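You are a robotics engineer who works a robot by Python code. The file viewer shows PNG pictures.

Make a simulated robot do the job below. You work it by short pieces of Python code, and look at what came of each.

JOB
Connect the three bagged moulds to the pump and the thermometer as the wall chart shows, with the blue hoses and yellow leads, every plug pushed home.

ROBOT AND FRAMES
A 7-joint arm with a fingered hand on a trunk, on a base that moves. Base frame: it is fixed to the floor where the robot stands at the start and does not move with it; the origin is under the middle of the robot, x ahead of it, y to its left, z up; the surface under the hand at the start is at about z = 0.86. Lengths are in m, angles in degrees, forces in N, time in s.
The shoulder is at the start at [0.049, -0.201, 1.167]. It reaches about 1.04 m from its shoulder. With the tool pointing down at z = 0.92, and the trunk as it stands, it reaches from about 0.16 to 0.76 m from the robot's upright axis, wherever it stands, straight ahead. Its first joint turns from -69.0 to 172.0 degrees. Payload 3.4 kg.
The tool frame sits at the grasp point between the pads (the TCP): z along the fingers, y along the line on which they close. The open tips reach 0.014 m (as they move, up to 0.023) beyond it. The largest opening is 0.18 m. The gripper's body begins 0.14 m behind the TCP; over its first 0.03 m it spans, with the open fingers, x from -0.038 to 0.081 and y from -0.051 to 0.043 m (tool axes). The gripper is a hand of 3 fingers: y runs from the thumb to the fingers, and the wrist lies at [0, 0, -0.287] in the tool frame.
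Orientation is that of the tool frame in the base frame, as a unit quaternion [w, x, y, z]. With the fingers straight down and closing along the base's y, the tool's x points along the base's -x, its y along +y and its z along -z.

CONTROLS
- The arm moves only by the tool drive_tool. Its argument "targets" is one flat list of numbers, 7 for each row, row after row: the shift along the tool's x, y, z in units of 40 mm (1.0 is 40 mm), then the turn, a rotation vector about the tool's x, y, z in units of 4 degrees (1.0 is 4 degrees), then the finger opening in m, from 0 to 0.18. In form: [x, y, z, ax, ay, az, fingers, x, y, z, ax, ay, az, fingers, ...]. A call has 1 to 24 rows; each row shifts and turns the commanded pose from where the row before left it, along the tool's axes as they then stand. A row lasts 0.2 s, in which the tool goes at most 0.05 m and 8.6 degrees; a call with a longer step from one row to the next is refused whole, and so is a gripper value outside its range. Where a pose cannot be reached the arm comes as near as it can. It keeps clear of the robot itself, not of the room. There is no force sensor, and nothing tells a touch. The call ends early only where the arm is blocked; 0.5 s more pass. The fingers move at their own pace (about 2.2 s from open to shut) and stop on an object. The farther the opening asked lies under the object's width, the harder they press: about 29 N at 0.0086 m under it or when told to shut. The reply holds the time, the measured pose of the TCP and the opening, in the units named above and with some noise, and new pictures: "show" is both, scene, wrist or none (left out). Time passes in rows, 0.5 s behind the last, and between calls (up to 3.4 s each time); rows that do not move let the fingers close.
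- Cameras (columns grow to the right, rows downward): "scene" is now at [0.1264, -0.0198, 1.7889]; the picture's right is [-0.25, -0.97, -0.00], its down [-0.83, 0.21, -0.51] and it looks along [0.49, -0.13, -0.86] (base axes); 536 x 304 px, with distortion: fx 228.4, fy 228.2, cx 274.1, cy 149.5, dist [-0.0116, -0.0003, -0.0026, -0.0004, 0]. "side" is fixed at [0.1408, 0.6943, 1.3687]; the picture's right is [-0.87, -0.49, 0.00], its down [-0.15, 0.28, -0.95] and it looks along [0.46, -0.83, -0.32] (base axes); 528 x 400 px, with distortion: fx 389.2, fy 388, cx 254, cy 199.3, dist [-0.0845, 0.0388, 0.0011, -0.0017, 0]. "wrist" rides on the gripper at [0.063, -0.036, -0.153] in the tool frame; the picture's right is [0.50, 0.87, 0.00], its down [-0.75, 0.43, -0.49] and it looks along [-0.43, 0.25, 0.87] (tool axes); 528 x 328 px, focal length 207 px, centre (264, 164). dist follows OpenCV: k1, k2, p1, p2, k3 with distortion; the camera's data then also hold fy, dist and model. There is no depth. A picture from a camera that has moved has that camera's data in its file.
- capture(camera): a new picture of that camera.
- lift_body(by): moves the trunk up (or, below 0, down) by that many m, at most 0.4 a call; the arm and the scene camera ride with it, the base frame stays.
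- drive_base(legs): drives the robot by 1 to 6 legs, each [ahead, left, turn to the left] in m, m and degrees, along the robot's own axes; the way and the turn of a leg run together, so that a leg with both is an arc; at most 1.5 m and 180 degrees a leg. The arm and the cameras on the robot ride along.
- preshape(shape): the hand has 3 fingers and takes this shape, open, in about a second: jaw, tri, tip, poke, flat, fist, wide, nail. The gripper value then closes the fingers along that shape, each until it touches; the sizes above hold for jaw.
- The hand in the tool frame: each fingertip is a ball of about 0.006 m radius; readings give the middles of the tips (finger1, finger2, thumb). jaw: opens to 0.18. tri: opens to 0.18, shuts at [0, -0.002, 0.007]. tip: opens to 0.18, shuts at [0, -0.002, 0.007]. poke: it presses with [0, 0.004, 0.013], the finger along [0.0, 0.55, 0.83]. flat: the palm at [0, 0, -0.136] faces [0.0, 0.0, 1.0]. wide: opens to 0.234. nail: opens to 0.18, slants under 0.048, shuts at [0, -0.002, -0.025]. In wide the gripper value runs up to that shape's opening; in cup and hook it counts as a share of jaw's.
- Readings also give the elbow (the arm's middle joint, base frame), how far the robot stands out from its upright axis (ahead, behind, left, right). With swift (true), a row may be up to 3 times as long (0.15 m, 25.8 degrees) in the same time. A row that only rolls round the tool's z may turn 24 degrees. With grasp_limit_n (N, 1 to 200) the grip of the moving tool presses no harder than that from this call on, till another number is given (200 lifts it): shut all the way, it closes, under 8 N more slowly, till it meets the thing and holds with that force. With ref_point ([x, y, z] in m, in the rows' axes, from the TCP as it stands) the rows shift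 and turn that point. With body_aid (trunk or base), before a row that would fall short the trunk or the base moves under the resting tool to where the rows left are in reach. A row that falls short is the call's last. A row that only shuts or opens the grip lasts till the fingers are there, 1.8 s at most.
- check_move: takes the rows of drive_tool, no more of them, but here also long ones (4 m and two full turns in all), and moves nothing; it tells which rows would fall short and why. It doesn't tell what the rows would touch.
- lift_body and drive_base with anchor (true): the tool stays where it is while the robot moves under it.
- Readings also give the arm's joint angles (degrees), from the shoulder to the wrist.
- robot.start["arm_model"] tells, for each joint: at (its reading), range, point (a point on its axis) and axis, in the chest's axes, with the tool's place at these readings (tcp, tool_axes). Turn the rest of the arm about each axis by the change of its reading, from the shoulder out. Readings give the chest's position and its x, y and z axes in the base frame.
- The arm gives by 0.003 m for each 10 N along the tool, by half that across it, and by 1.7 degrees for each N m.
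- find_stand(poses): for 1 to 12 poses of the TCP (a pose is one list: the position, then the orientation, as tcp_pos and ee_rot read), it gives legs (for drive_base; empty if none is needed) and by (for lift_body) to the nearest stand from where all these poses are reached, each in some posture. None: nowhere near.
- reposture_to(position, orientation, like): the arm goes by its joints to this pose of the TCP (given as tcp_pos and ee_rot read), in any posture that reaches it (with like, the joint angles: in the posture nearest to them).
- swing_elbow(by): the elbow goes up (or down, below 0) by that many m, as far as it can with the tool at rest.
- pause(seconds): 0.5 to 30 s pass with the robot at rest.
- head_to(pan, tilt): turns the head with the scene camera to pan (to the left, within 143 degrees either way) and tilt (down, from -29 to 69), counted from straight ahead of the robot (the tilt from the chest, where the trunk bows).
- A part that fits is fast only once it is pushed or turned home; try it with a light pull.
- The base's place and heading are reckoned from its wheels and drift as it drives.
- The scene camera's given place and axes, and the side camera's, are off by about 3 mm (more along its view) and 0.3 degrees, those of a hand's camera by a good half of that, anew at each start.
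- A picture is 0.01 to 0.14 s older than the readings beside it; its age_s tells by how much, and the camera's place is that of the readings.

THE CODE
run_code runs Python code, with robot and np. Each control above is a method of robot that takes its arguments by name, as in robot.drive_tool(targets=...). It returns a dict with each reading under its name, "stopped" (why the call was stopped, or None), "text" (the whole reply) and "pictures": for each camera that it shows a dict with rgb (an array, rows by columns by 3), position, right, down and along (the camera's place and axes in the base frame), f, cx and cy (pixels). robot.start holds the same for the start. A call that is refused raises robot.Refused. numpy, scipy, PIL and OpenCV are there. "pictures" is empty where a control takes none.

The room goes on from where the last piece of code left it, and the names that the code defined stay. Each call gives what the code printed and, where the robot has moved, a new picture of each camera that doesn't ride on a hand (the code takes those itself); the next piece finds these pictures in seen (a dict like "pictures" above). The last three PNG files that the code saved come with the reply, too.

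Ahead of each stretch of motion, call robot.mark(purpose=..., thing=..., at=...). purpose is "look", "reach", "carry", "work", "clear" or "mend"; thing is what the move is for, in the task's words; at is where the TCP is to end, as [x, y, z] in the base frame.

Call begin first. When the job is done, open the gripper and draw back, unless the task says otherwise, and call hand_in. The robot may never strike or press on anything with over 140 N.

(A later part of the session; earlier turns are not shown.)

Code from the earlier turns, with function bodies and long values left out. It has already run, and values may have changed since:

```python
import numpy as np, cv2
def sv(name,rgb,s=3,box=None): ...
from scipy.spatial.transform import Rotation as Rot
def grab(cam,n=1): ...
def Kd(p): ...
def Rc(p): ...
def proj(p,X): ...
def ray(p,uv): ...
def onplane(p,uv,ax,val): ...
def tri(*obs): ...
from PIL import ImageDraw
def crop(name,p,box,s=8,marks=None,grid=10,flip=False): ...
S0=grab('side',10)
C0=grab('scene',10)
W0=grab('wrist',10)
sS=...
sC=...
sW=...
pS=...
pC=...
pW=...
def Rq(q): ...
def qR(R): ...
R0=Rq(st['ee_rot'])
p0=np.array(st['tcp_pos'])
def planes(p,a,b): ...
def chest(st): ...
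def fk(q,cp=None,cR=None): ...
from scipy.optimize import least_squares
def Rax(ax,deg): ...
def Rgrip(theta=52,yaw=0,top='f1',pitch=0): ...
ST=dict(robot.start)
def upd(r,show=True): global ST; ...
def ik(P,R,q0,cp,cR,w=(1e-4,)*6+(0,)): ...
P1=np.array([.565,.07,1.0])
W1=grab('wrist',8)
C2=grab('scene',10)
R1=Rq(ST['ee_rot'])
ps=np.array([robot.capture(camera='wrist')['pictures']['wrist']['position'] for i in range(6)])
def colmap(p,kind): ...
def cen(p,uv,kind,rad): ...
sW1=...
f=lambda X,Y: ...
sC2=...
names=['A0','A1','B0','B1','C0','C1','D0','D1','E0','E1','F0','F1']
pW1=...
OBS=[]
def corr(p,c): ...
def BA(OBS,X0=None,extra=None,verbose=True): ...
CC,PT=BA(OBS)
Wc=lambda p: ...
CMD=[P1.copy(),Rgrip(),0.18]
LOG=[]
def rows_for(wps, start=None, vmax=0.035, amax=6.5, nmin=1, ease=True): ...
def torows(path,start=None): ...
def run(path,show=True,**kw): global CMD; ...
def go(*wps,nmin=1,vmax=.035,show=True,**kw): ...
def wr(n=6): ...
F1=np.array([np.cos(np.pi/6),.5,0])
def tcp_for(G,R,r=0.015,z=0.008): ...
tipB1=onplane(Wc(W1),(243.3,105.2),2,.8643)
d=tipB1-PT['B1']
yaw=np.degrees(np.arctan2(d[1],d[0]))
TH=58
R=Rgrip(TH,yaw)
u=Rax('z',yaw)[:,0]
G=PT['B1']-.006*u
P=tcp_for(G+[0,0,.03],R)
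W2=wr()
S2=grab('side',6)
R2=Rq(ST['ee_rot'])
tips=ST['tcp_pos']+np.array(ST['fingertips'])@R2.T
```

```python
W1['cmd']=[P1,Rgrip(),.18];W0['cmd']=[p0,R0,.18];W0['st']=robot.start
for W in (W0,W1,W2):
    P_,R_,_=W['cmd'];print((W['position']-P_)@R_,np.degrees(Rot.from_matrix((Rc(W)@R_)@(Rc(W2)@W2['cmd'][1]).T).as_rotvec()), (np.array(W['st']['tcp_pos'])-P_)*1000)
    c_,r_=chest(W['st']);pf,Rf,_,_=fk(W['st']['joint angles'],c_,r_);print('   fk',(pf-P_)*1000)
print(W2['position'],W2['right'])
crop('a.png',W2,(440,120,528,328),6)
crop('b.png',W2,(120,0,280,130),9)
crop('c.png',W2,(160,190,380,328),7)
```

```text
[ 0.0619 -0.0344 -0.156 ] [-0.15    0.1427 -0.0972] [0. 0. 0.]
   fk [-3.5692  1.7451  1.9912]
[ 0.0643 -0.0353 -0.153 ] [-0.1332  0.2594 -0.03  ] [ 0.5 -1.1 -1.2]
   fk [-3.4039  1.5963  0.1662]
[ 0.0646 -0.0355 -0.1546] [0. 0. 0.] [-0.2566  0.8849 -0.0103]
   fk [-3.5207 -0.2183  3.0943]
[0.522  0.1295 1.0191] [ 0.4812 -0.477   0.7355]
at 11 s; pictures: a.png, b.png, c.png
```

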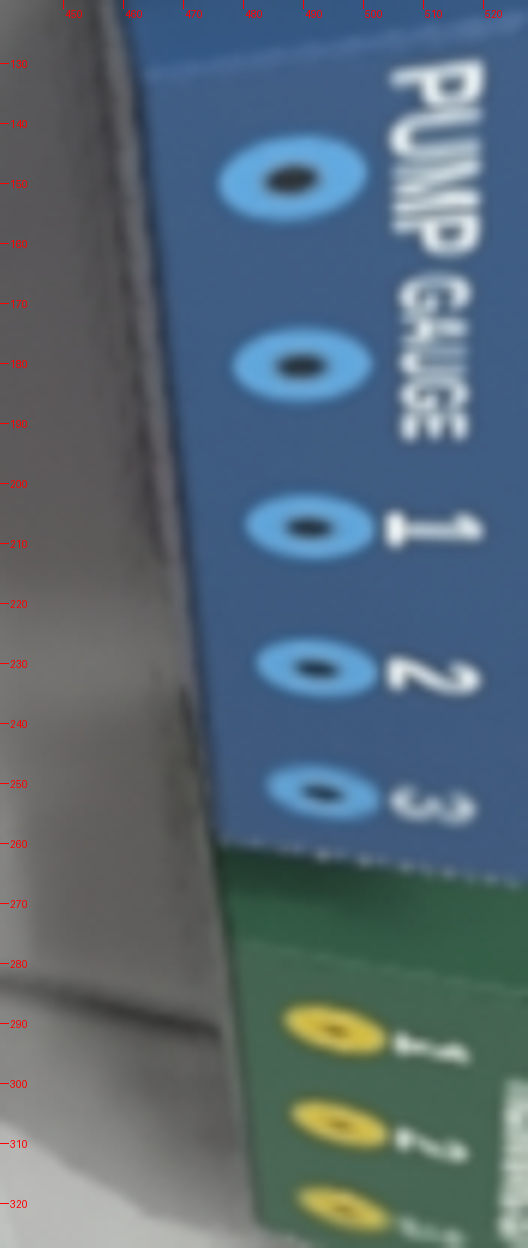

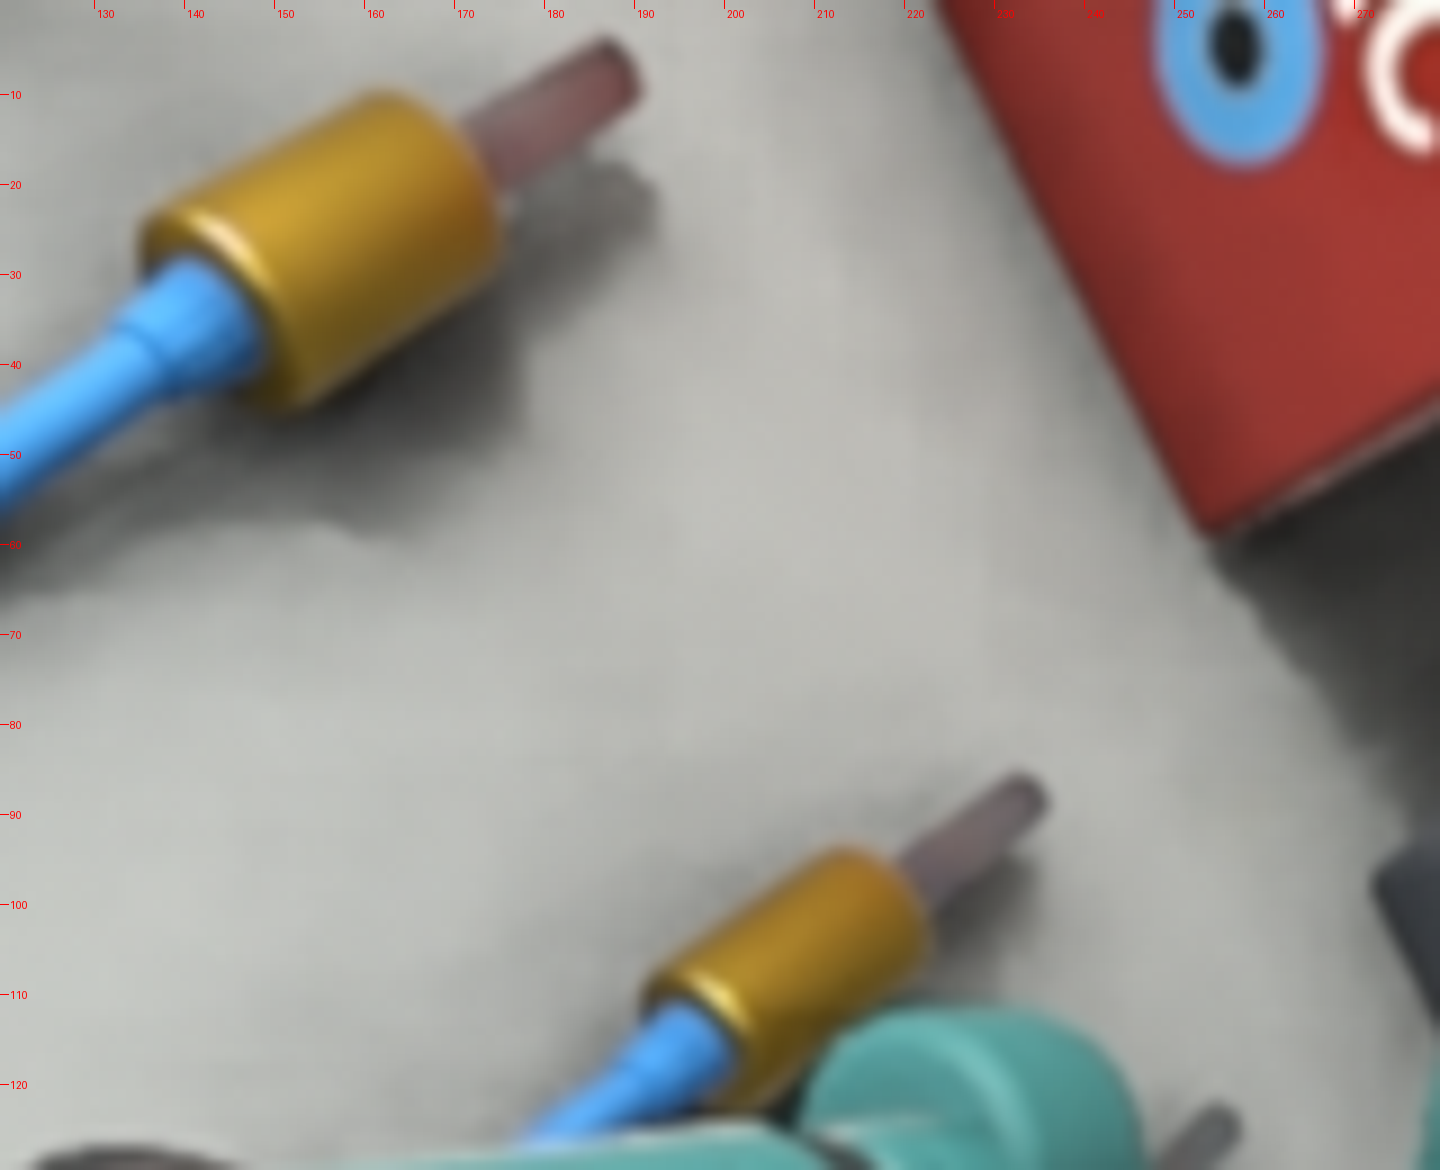

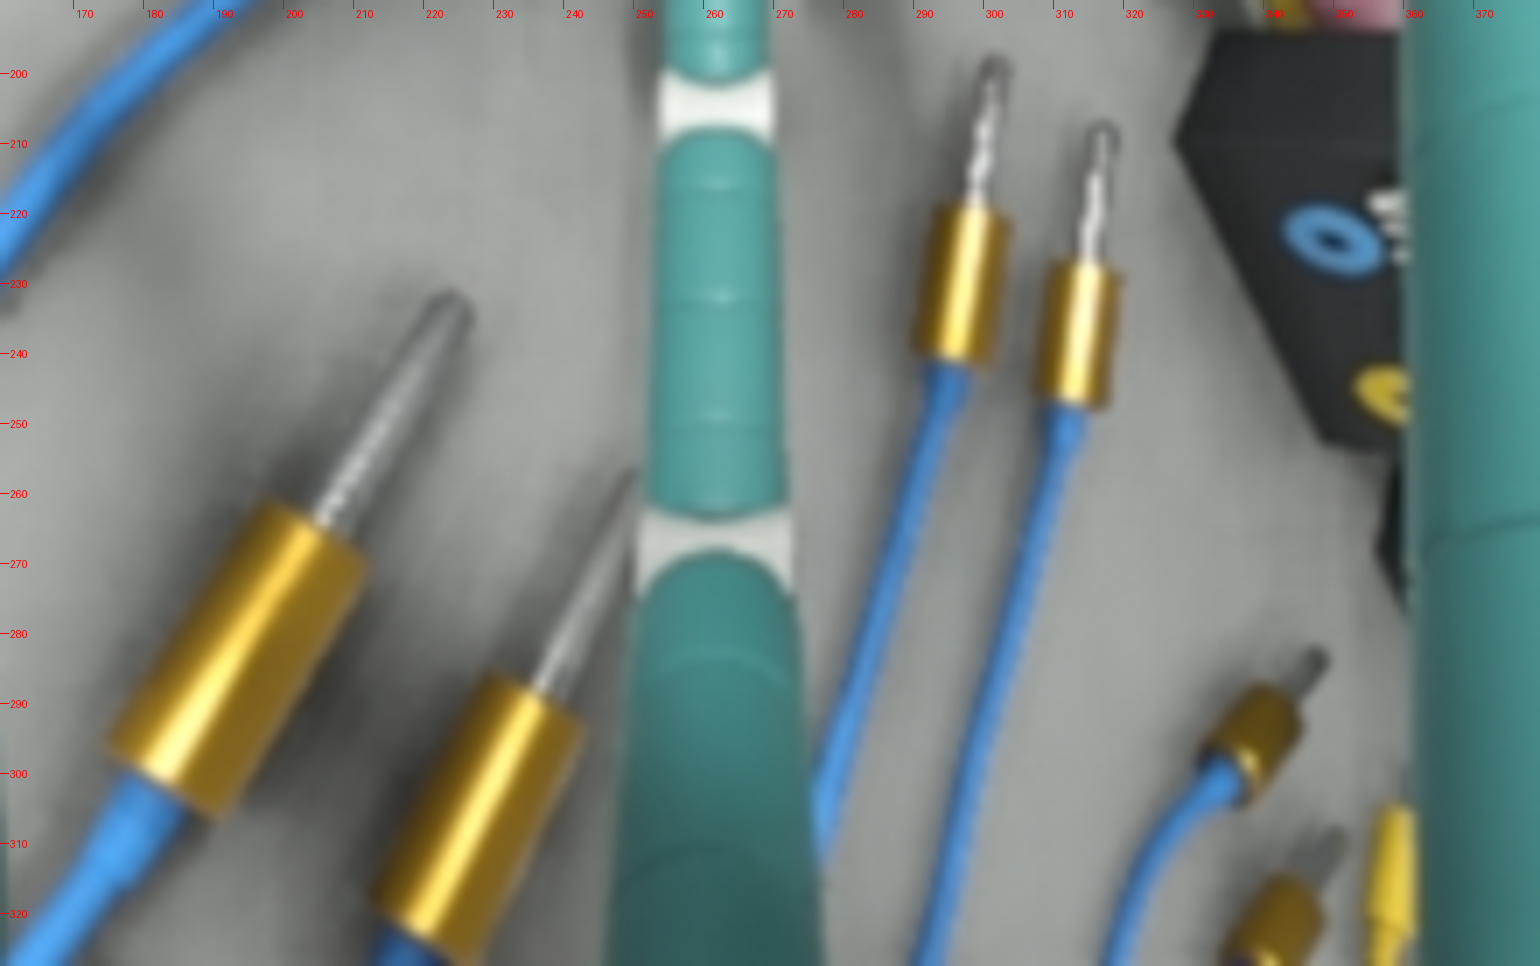

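```python
M0p=np.array([.063,-.036,-.153]);M0R=np.array([[.5,.866,0],[-.7536,.4351,-.4927],[-.4267,.2464,.8702]]);U,_,V=np.linalg.svd(M0R);M0R=U@V
def toolprior(W):
    # mean of reading, reported camera pose and (when free) command
    Rm=Rq(W['st']['ee_rot']);Rcam=Rc(W).T@M0R
    Rs=[Rm,Rcam];Ps=[np.array(W['st']['tcp_pos']),W['position']-Rcam@np.array([.0637,-.0352,-.1542])]
    if np.linalg.norm(W['cmd'][0]-np.mean(Ps,0))<.002 and not W.get('contact'): Rs.append(W['cmd'][1]);Ps.append(W['cmd'][0])
    return np.mean(Ps,0),Rot.from_matrix(Rs).mean().as_matrix()
def mount(m): return M0p+m[:3]@M0R,Rot.from_rotvec(m[3:6]).as_matrix()@M0R
def camat(P,R,m,W=None):
    mp,mR=mount(m);q=dict(W) if W else dict(f=207.2,cx=264.,cy=164.)
    q['position']=P+R@mp;q['right'],q['down'],q['along']=mR@R.T;q['cx']=263.5;q['cy']=163.5;q['tool']=(P,R);return q
def pj(p,X):
    if 'dist' in p: return proj(p,X)
    Xc=(np.atleast_2d(X)-p['position'])@np.array([p['right'],p['down'],p['along']]).T
    return Xc[:,:2]/Xc[:,2:]*p['f']+[p['cx'],p['cy']]
g=lambda X,Y,b,s:(b[0]+X/s-.5,b[1]+Y/s-.5)
sW2=dict(mP=g(292,179,(440,120),6),mG=g(302,365,(440,120),6),m1=g(310,527,(440,120),6),m2=g(317,668,(440,120),6),m3=g(322,792,(440,120),6),t1=g(335,1029,(440,120),6),t2=g(339,1125,(440,120),6),t3=g(343,1209,(440,120),6),
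 pump=g(1237,46,(120,0),9),tin=g(1301,578,(190,90),10),b1v=g(1333,240,(160,190),7),
 C0=g(239,657,(160,190),7),D0=g(962,286,(160,190),7),D1=g(1079,335,(160,190),7),F0=g(1251,742,(160,190),7),A1=g(324,246,(120,0),9))
OB2=[o for o in OBS if not(o[2] in names and o[0]=='wrist' and o[1] is W0 and False)]+[('wrist',W2,k,np.array(v)) for k,v in sW2.items()]
TIPOBS=[(np.array([-.0185,.0106,.007]),(261.8,162.9)),(np.array([.0184,.0106,.007]),(283.9,130.2)),(np.array([0,-.0213,.007]),(239.6,130.2)),(np.array([-.083,.048,.007]),(261.8,224.6))]
def BA2(OBS,TIPOBS,verbose=True):
    keys=sorted({o[2] for o in OBS});keys=[k for k in keys if sum(o[2]==k for o in OBS)>1]
    X0=np.array([PT[k] for k in keys]);groups={}
    for o in OBS:
        if o[2] in keys: groups.setdefault(id(o[1]),[]).append(o)
    groups=list(groups.values());wi=[i for i,g_ in enumerate(groups) if g_[0][0]=='wrist'];pri={i:toolprior(groups[i][0][1]) for i in wi};n=18+6*len(wi)
    def f(x):
        cc=dict(side=x[:6],scene=x[6:12],mount=x[12:18]);X=x[n:].reshape(-1,3);res=[]
        for i,g_ in enumerate(groups):
            if i in wi:
                d=x[18+6*wi.index(i):][:6];P,R=pri[i];q=camat(P+d[:3],Rot.from_rotvec(d[3:]).as_matrix()@R,cc['mount']);res.append(d/([.0006]*3+[.0015]*3))
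            else: q=corr(g_[0][1],cc[g_[0][0]])
            uv=pj(q,X[[keys.index(o[2]) for o in g_]]);sg=np.array([(.25 if g_[0][0]!='scene' else .35)*(2.5 if o[2] in names else 1) for o in g_])
            res.append(((uv-np.array([o[3] for o in g_]))/sg[:,None]).ravel())
        for k in('side','scene'): res.append(cc[k]/np.array([.003,.003,.005,.005,.005,.005]))
        res.append(cc['mount']/np.array([.002,.002,.003,.004,.004,.004]))
        q=camat(np.zeros(3),np.eye(3),cc['mount']);res.append(((pj(q,[t[0] for t in TIPOBS])-[t[1] for t in TIPOBS])/.4).ravel())
        return np.concatenate(res)
    s=least_squares(f,np.r_[np.zeros(n),X0.ravel()],loss='soft_l1',x_scale=.001);x=s.x
    cc=dict(side=x[:6],scene=x[6:12],mount=x[12:18])
    if verbose: print('rms',np.sqrt(np.mean(s.fun**2)),cc,'\n',x[18:n].reshape(-1,6),'tipres',s.fun[-2*len(TIPOBS):]*.4)
    for i in wi:
        d=x[18+6*wi.index(i):][:6];P,R=pri[i];groups[i][0][1]['fit']=(P+d[:3],Rot.from_rotvec(d[3:]).as_matrix()@R)
    return cc,dict(zip(keys,x[n:].reshape(-1,3)))
CC2,PT=BA2(OB2,TIPOBS);CC.update(CC2)
for k,v in PT.items():print(k,v)
def Wc(W): return camat(*(W.get('fit') or toolprior(W)),CC['mount'],W)
q=Wc(W2);zz=np.mean([PT[k][2] for k in('A0','A1','B0','B1','C0','C1','D0','D1')]);print(zz)
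for nm,pts in dict(C0=[(182.6,301.4),(204.5,265.5),(224.5,231.2)],D0=[(295.5,240.9),(298.4,219.8),(301.8,197.4)],D1=[(312.6,247.1),(314.6,227.5),(317.1,206.6)]).items():
    X=[onplane(q,uv,2,zz) for uv in pts];print(nm,np.linalg.norm(X[1]-X[0]),np.linalg.norm(X[2]-X[1]))
```

```text
rms 0.4545566777739307 {'side': array([ 0.0013,  0.0005, -0.0008,  0.0046, -0.001 ,  0.0027]), 'scene': array([-0.0009, -0.0021, -0.0011, -0.0017,  0.0013,  0.0027]), 'mount': array([ 0.0008,  0.0017,  0.0007,  0.0039, -0.0025, -0.001 ])} 
 [[-0.0001  0.0003  0.      0.0004  0.      0.0002]
 [-0.0001  0.0001 -0.0001  0.0008  0.0005  0.0002]
 [ 0.0003 -0.0005  0.     -0.0003 -0.0003 -0.0007]] tipres [-0.1565  1.1456  0.212  -0.1539 -0.6647 -0.1451  0.255  -0.1544]
A0 [0.6342 0.2235 0.8671]
A1 [0.6422 0.1823 0.8667]
B0 [0.6406 0.1161 0.8674]
B1 [0.6422 0.0737 0.8673]
C0 [0.5389 0.0222 0.8693]
C1 [ 0.5441 -0.0213  0.8672]
D0 [ 0.6508 -0.0593  0.869 ]
D1 [ 0.6699 -0.0982  0.8684]
E0 [ 0.5349 -0.1607  0.8687]
E1 [ 0.5408 -0.2015  0.8675]
F0 [ 0.6541 -0.2193  0.8667]
F1 [ 0.6276 -0.2503  0.8689]
b1t [ 0.731  -0.199   0.8898]
b1v [ 0.7321 -0.1427  0.8898]
b2t [ 0.7273 -0.3578  0.8903]
b2v [ 0.7288 -0.3027  0.8901]
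b3t [ 0.7246 -0.5184  0.8899]
b3v [ 0.7258 -0.4624  0.89  ]
gauge [0.8258 0.0576 1.082 ]
m1 [ 0.822  -0.1936  1.0522]
m2 [ 0.8204 -0.2429  1.0521]
m3 [ 0.819  -0.2922  1.0519]
mG [ 0.8217 -0.1422  1.0521]
mP [ 0.8226 -0.0923  1.052 ]
pump [0.7375 0.1689 0.8954]
t1 [ 0.817  -0.4077  1.052 ]
t2 [ 0.8155 -0.4627  1.0518]
t3 [ 0.8146 -0.5177  1.0517]
tin [0.7346 0.0024 0.8953]
tout [0.7357 0.0563 0.8951]
0.8678218829529847
C0 0.025827222569480918 0.029679492321130013
D0 0.02539887280895321 0.029309148021158898
D1 0.025736441157689346 0.02964895301792319
at 11 s; pictures: none, as the robot has not moved
```

```python
from scipy.ndimage import gaussian_filter, map_coordinates, binary_dilation
DIM=dict(b=dict(L=.026,R=.0075,PL=.030,PR=.0031,BL=.010,BR=.004),y=dict(L=.026,R=.0062,PL=.014,PR=.0018,BL=.010,BR=.004))
def udir(yaw,pitch=0): 
    a,b=np.radians([yaw,pitch]);return np.array([np.cos(a)*np.cos(b),np.sin(a)*np.cos(b),np.sin(b)])
def cylhull(q,A,B,r,n=32,tip=False):
    u=(B-A)/np.linalg.norm(B-A);v=np.cross([0,0,1.],u);v/=np.linalg.norm(v);w=np.cross(u,v);t=np.linspace(0,2*np.pi,n,endpoint=False)
    c=r*(np.outer(np.cos(t),v)+np.outer(np.sin(t),w))
    X=np.r_[A+c,B+c] if not tip else np.r_[A+c,B-u*r*.6+c,B-u*r*.2+c*.8,B+c*.45]
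    uv=pj(q,X);from scipy.spatial import ConvexHull
    return uv[ConvexHull(uv).vertices]
def sdist(h,XY):
    e=np.roll(h,-1,0)-h;n=np.c_[e[:,1],-e[:,0]];n/=np.linalg.norm(n,axis=1)[:,None]+1e-12
    return (XY@n.T-(h*n).sum(1)).max(1)
def plughulls(q,c,u,k='b'):
    D=DIM[k];return [cylhull(q,c-u*D['L']/2,c+u*D['L']/2,D['R']),cylhull(q,c+u*D['L']/2,c+u*(D['L']/2+D['PL']),D['PR'],tip=True),cylhull(q,c-u*(D['L']/2+D['BL']),c-u*D['L']/2,D['BR'])]
def view(name,q,ctr,half=(55,45),s=12,polys=(),marks=None):
    x0=int(np.clip(ctr[0]-half[0],0,q['rgb'].shape[1]-2*half[0]));y0=int(np.clip(ctr[1]-half[1],0,q['rgb'].shape[0]-2*half[1]));box=(x0,y0,x0+2*half[0],y0+2*half[1])
    im=crop(name,q,box,s,marks=marks);d=ImageDraw.Draw(im)
    for h in polys:
        pts=[((x-x0+.5)*s,(y-y0+.5)*s) for x,y in h];d.line(pts+pts[:1],fill=(255,0,0),width=1)
    im.save(name);print(name,'box',box,'s',s);return im
def bodymask(q,k):
    I=q['f32'];R,G,B=I[...,0],I[...,1],I[...,2]
    m=np.clip((np.minimum(R-B,(G-B)*1.6)/(np.maximum(R,G)+25)-.08)/.30,0,1)
    m=np.maximum(m,np.clip((R-225)/15,0,1)*np.clip((R-B-10)/15,0,1))
    occ=((G-R)>12)
    return m,binary_dilation(occ,iterations=2)
def fitplug(q,c0,yaw0,k='b',tip=None,z=None):
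    z=z or .86+DIM[k]['R'];m,occ=bodymask(q,k);c0=np.array([c0[0],c0[1],z]);x=np.array([c0[0],c0[1],yaw0])
    for it in range(2):
        h=plughulls(q,np.array([x[0],x[1],z]),udir(x[2]),k)[0];Y,X=np.mgrid[:m.shape[0],:m.shape[1]];XY=np.c_[X.ravel(),Y.ravel()].astype(float)
        sel=(sdist(h,XY)<(5,3)[it])&~occ.ravel();XY=XY[sel];mv=m.ravel()[sel]
        def f(x):
            c=np.array([x[0],x[1],z]);u=udir(x[2]);hs=plughulls(q,c,u,k);pr=1/(1+np.exp(np.clip(sdist(hs[0],XY)/(1.,.6)[it],-30,30)))
            if k=='y': pr=np.maximum(pr,1/(1+np.exp(np.clip(sdist(hs[2],XY)/.6,-30,30))))
            r=[pr-mv,[(x[2]-yaw0)/15]]
            if tip is not None: r.append((pj(q,c+u*(DIM[k]['L']/2+DIM[k]['PL']))[0]-tip)*2)
            return np.concatenate(r)
        x=least_squares(f,x,x_scale=[.001,.001,2],diff_step=None).x
    return np.array([x[0],x[1],z]),x[2]
q=Wc(W2);PL={}
for k,y in dict(A1=0,B0=0,B1=2,C0=0,C1=0,D0=20,D1=20).items(): PL[k]=fitplug(q,PT[k],y);print(k,PL[k])
view('a.png',q,(210,100),(90,80),8,polys=sum([plughulls(q,PL[k][0],udir(PL[k][1])) for k in('A1','B0','B1')],[]))
view('b.png',q,(250,255),(90,70),8,polys=sum([plughulls(q,PL[k][0],udir(PL[k][1])) for k in('C0','C1','D0','D1')],[]))
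```

```text
A1 (array([0.6415, 0.1814, 0.8675]), np.float64(11.405069820829356))
B0 (array([0.6395, 0.1154, 0.8675]), np.float64(2.9789487130037635))
B1 (array([0.6421, 0.074 , 0.8675]), np.float64(3.9254078365537515))
C0 (array([0.5395, 0.0207, 0.8675]), np.float64(4.891977273756307))
C1 (array([ 0.5433, -0.0208,  0.8675]), np.float64(5.19062611390192))
D0 (array([ 0.6517, -0.0609,  0.8675]), np.float64(26.838096805176892))
D1 (array([ 0.6699, -0.0985,  0.8675]), np.float64(26.93805968819488))
a.png box (120, 20, 300, 180) s 8
b.png box (160, 185, 340, 325) s 8
at 11 s; pictures: a.png, b.png
```

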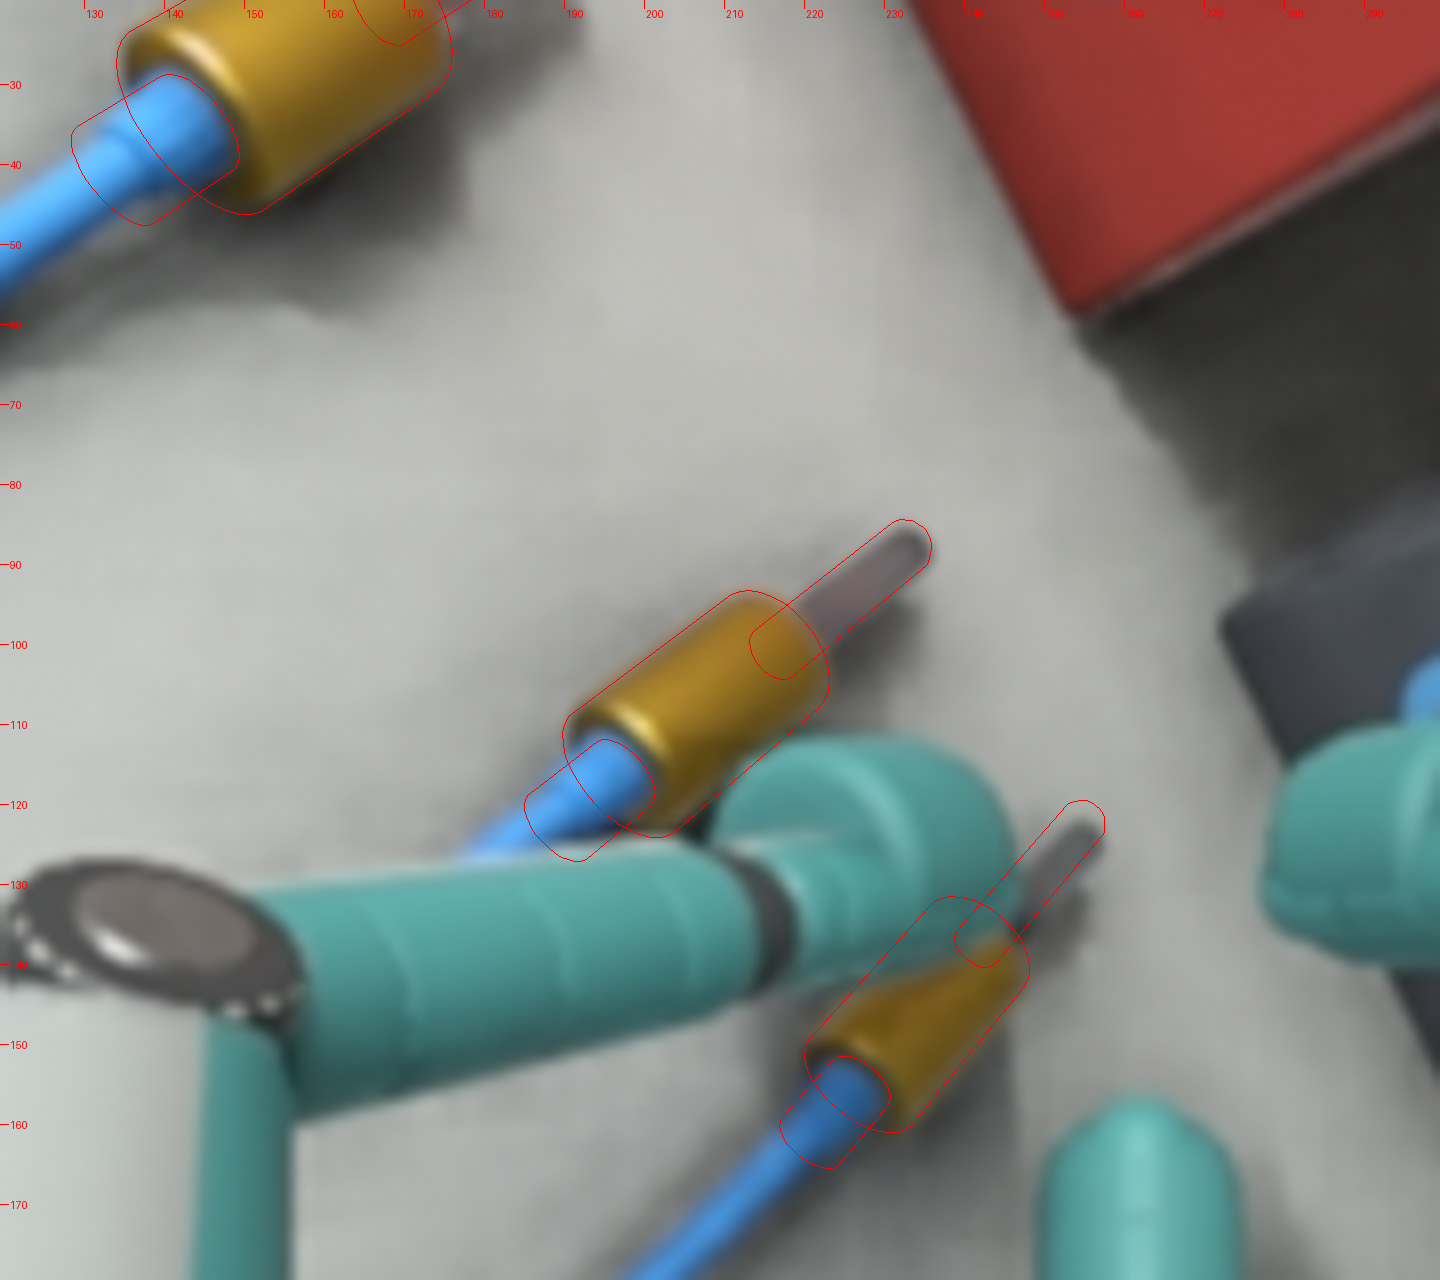

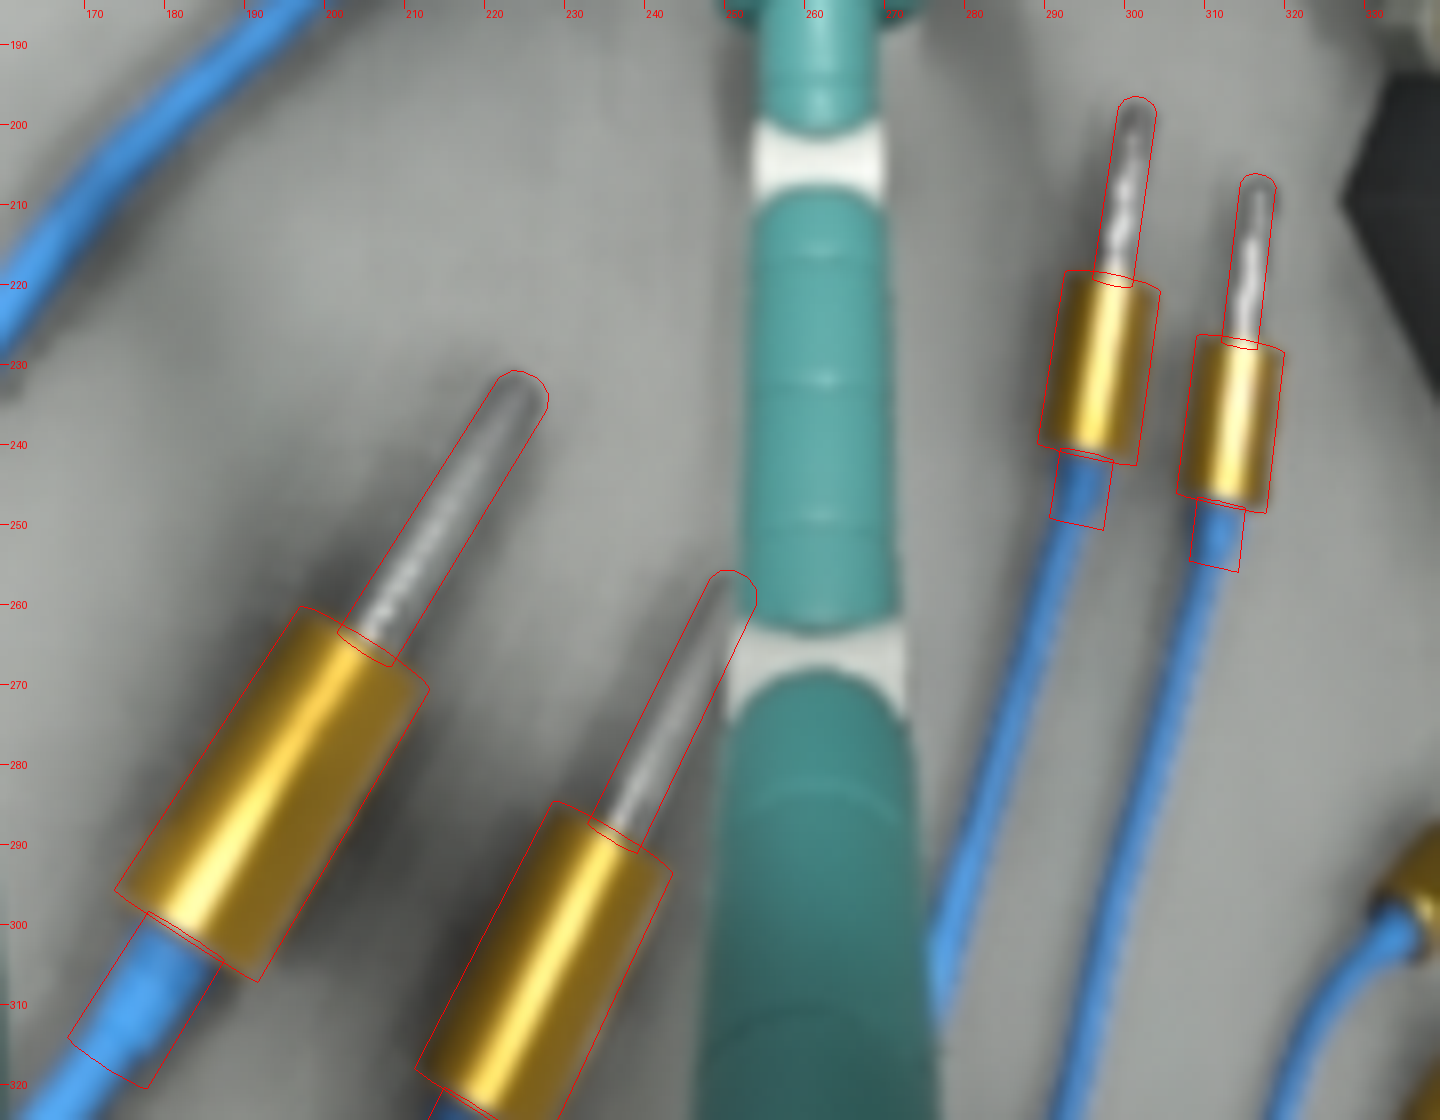

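```python
DIM['b']['R']=.0072
c,yaw=fitplug(q,PT['B1'],3,tip=np.array([255.8,123.3]));print(c,yaw)
R=Rgrip(TH,yaw);u=udir(yaw);G=c-.006*u
Pg=tcp_for([G[0],G[1],.8692],R,r=.0153,z=.007)
print(Pg,Pg+R@np.array([0,-.0212,.007]))
robot.mark(purpose='reach',thing='blue hose plug for TRAP OUT',at=Pg.tolist())
go((Pg,R,.03),vmax=.01)
W3=wr();q=Wc(W3)
view('a.png',q,(262,140),(70,55),10,polys=plughulls(q,c,u))
S3=grab('side',4);crop('c.png',S3,(160,250,260,330),12)
```

```text
[0.6413 0.0735 0.8672] 2.0621690936510486
[0.6334 0.0732 0.8794] [0.6331 0.0916 0.8667]
t 12.4 stop None tcp [0.6338, 0.0749, 0.8788] err mm [ 0.4  1.7 -0.6] deg [-0.1 -0.   0. ] w 0.029 
   q [28.9, 11.5, -74.6, 86.5, -26.8, -67.9, 142.0] elb [0.2124, -0.2484, 1.0388] tips [[0.0184, 0.011, 0.0067], [-0.0185, 0.0104, 0.0066], [-0.0001, -0.0216, 0.0074]]
a.png box (192, 85, 332, 195) s 10
at 12 s; pictures: scene, side, a.png, c.png
```

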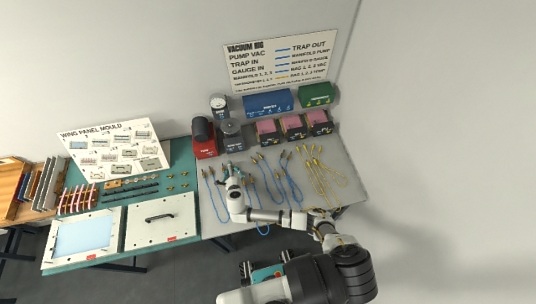

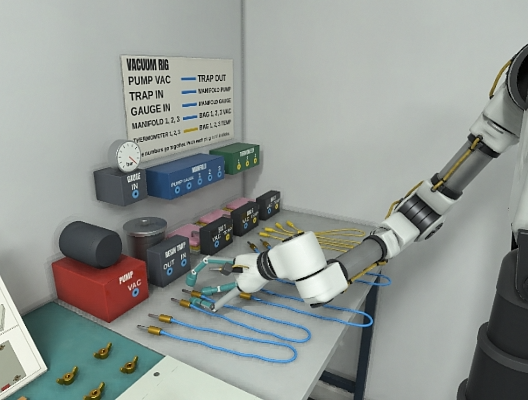

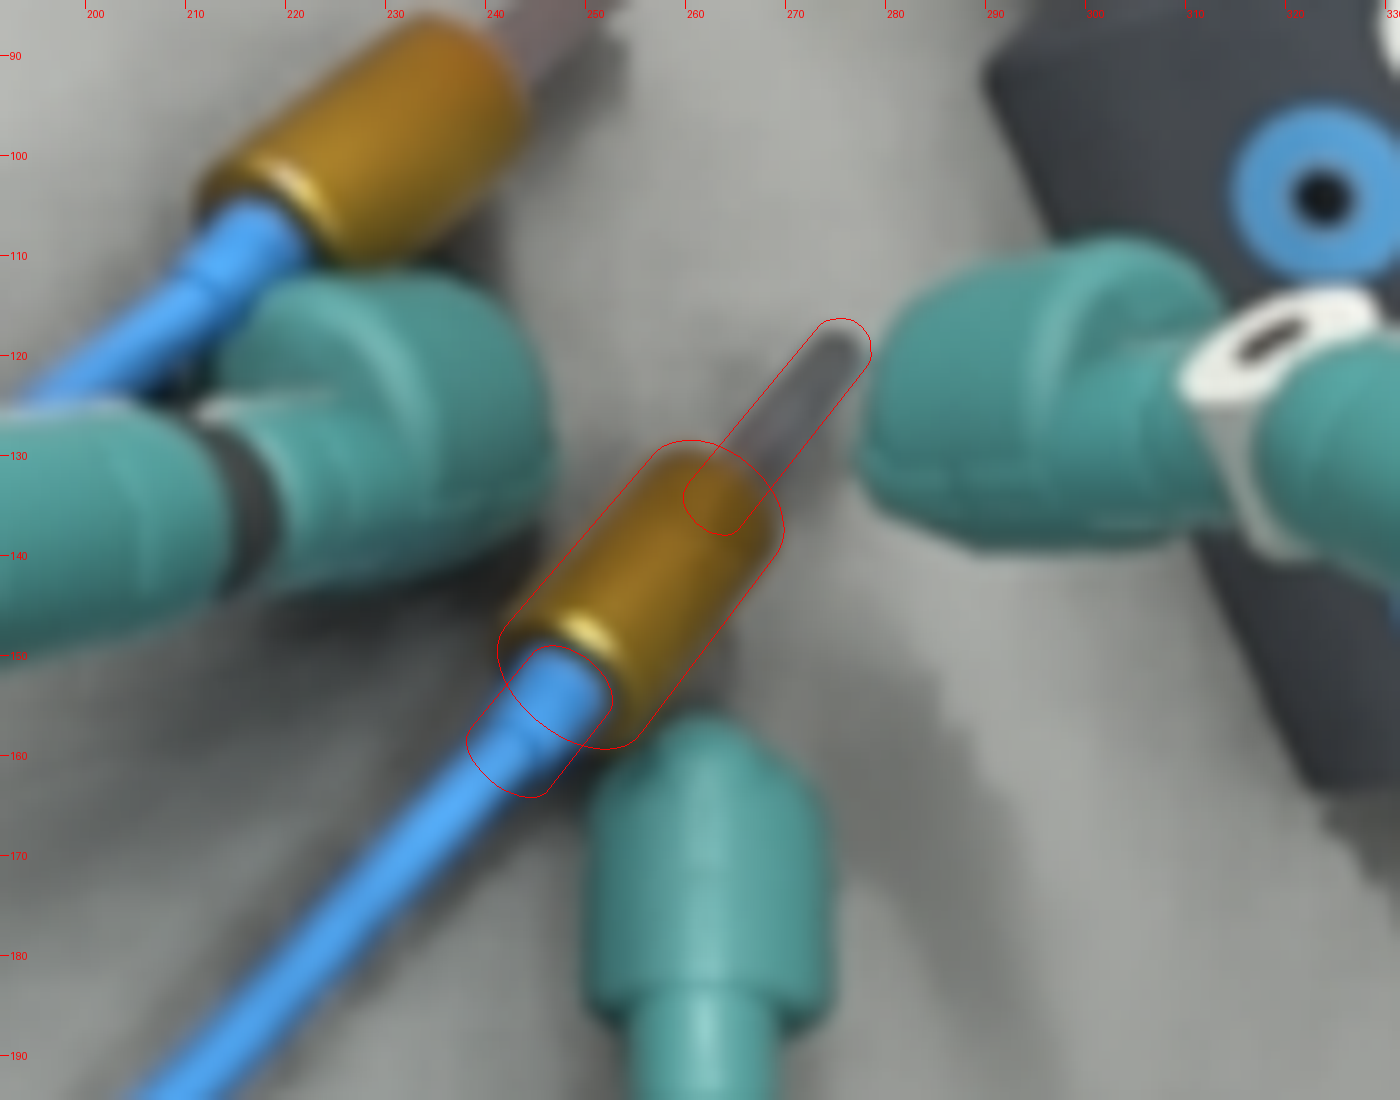

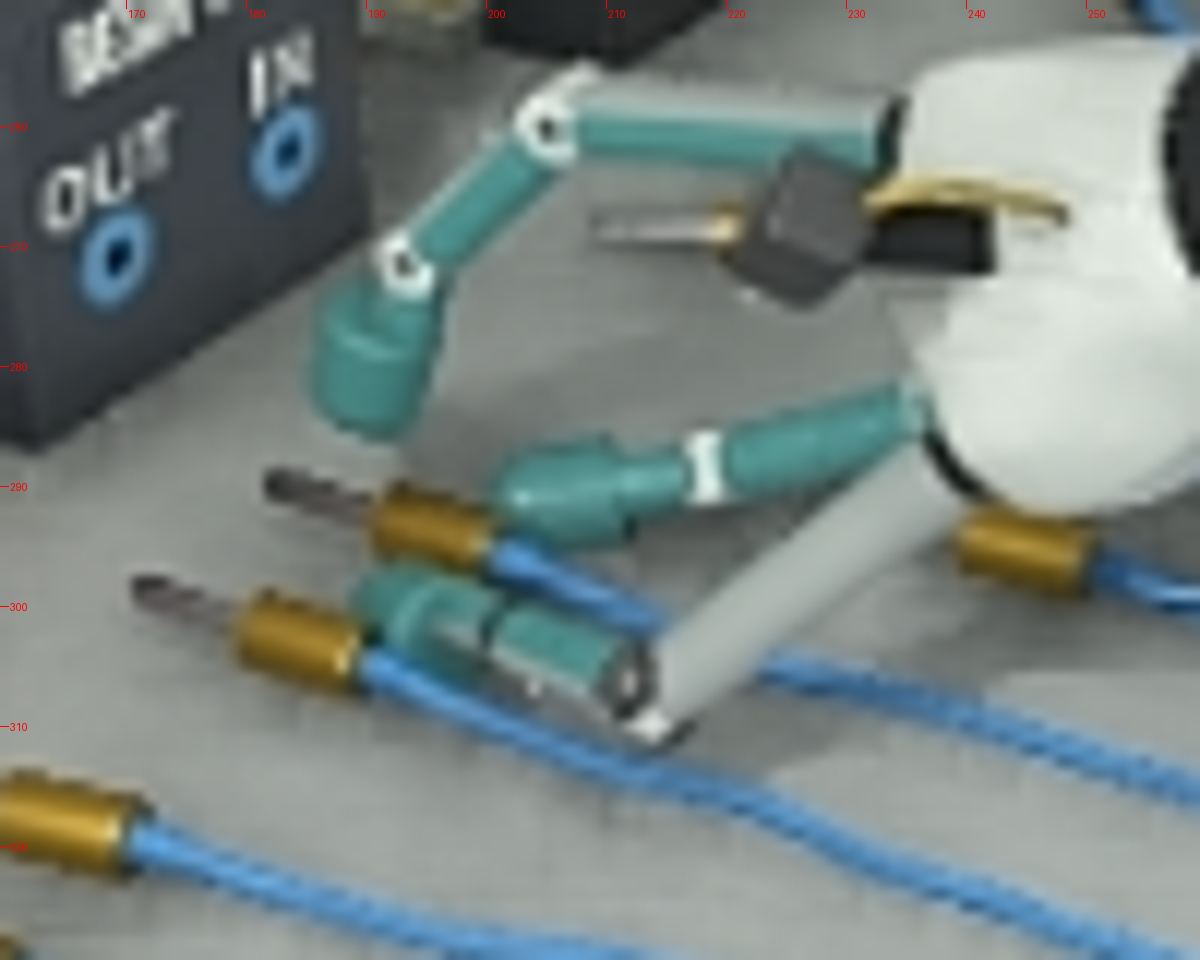

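```python
robot.mark(purpose='reach',thing='blue hose plug for TRAP OUT',at=(Pg-[0,0,.0015]).tolist())
run([(Pg-[0,0,.0005],R,.010),(Pg-[0,0,.0015],R,.010),(Pg-[0,0,.0015],R,.010)])
W4=wr();q=Wc(W4)
view('a.png',q,(262,140),(70,55),10,polys=plughulls(q,c,u))
S3=grab('side',4);crop('c.png',S3,(160,250,260,330),12)
```

```text
t 13.7 stop None tcp [0.6336, 0.0748, 0.8786] err mm [0.2 1.6 0.7] deg [-0.1 -0.1  0.2] w 0.0129 
   q [28.9, 11.5, -74.5, 86.4, -27.0, -67.8, 142.0] elb [0.2119, -0.2433, 1.0378] tips [[0.0012, -0.0014, 0.0021], [-0.0016, 0.0081, 0.0038], [0.0004, -0.008, 0.0053]]
a.png box (192, 85, 332, 195) s 10
at 14 s; pictures: scene, side, a.png, c.png
```

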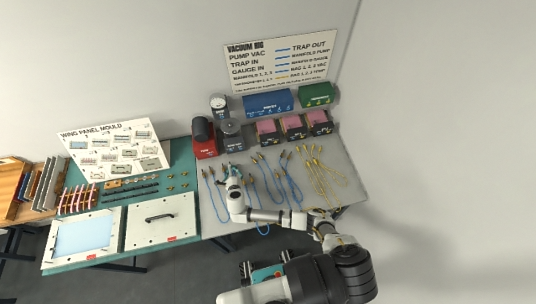

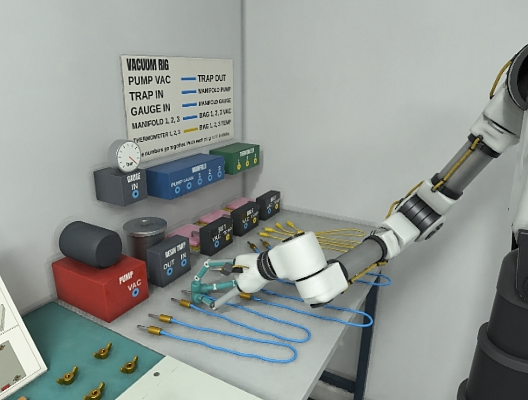

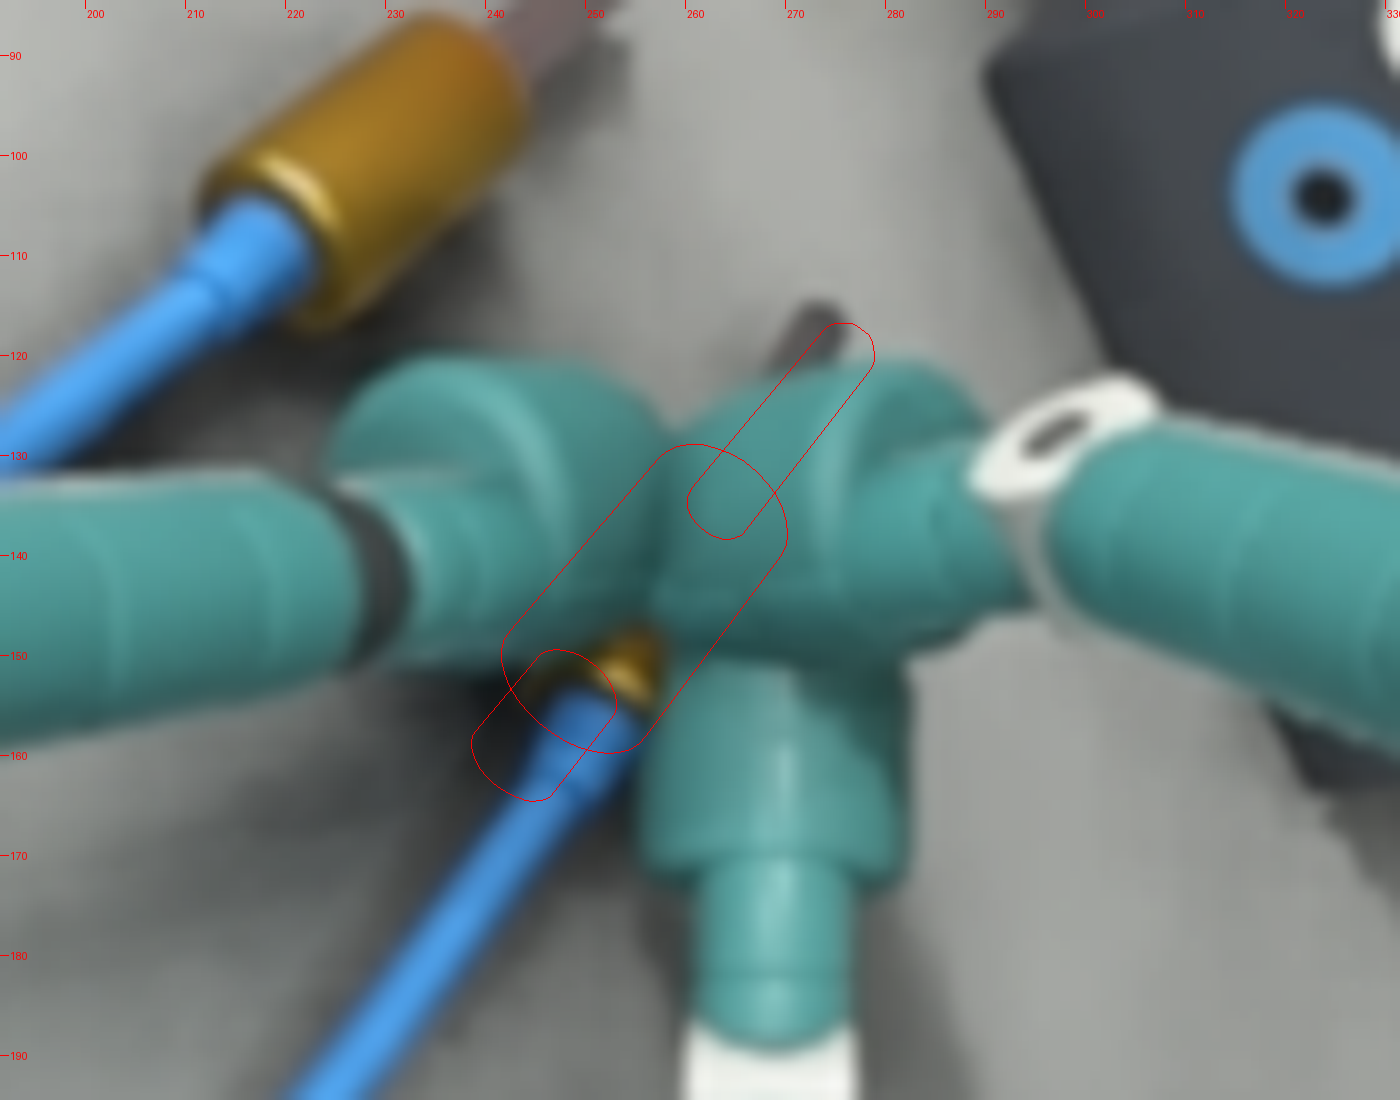

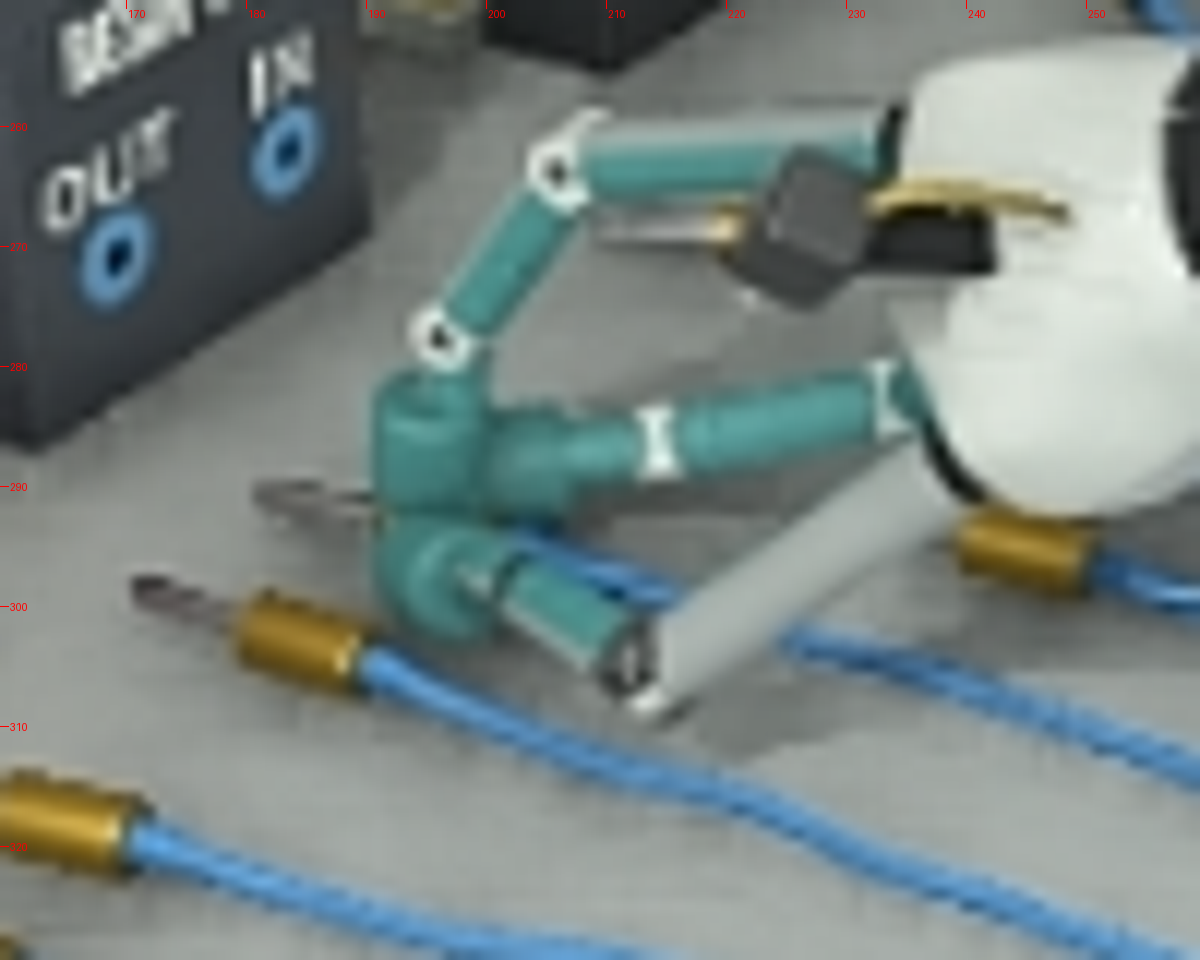

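```python
robot.mark(purpose='mend',thing='blue hose plug for TRAP OUT',at=(Pg-[0,0,.0015]).tolist())
run([(Pg-[0,0,.0015],R,.030)])
W5=wr();q=Wc(W5)
c,yaw=fitplug(q,c,6);print(c,yaw)
view('a.png',q,(262,140),(70,55),10,polys=plughulls(q,c,udir(yaw)))
def tipsw(W):
    P,R=W.get('fit') or toolprior(W);return P+np.array(W['st']['fingertips'])@R.T
print(tipsw(W3),tipsw(W4),tipsw(W5),sep='\n')
```

```text
t 14.8 stop None tcp [0.6338, 0.0735, 0.8798] err mm [0.4 0.3 1.9] deg [-0.2  0.   0.1] w 0.0318 
   q [28.8, 11.5, -74.5, 86.4, -26.9, -67.8, 142.0] elb [0.2119, -0.2433, 1.0378] tips [[0.018, 0.0104, 0.0079], [-0.0177, 0.0115, 0.0063], [0.0003, -0.02, 0.0055]]
[0.6427 0.0735 0.8672] 7.456999287502846
a.png box (192, 85, 332, 195) s 10
[[0.6506 0.0747 0.8942]
 [0.6341 0.0561 0.8669]
 [0.6334 0.093  0.8663]]
[[0.6354 0.0768 0.8786]
 [0.6384 0.0672 0.8797]
 [0.6358 0.0821 0.8735]]
[[0.6517 0.0738 0.8939]
 [0.635  0.0543 0.869 ]
 [0.6329 0.0905 0.8692]]
at 15 s; pictures: scene, side, a.png
```

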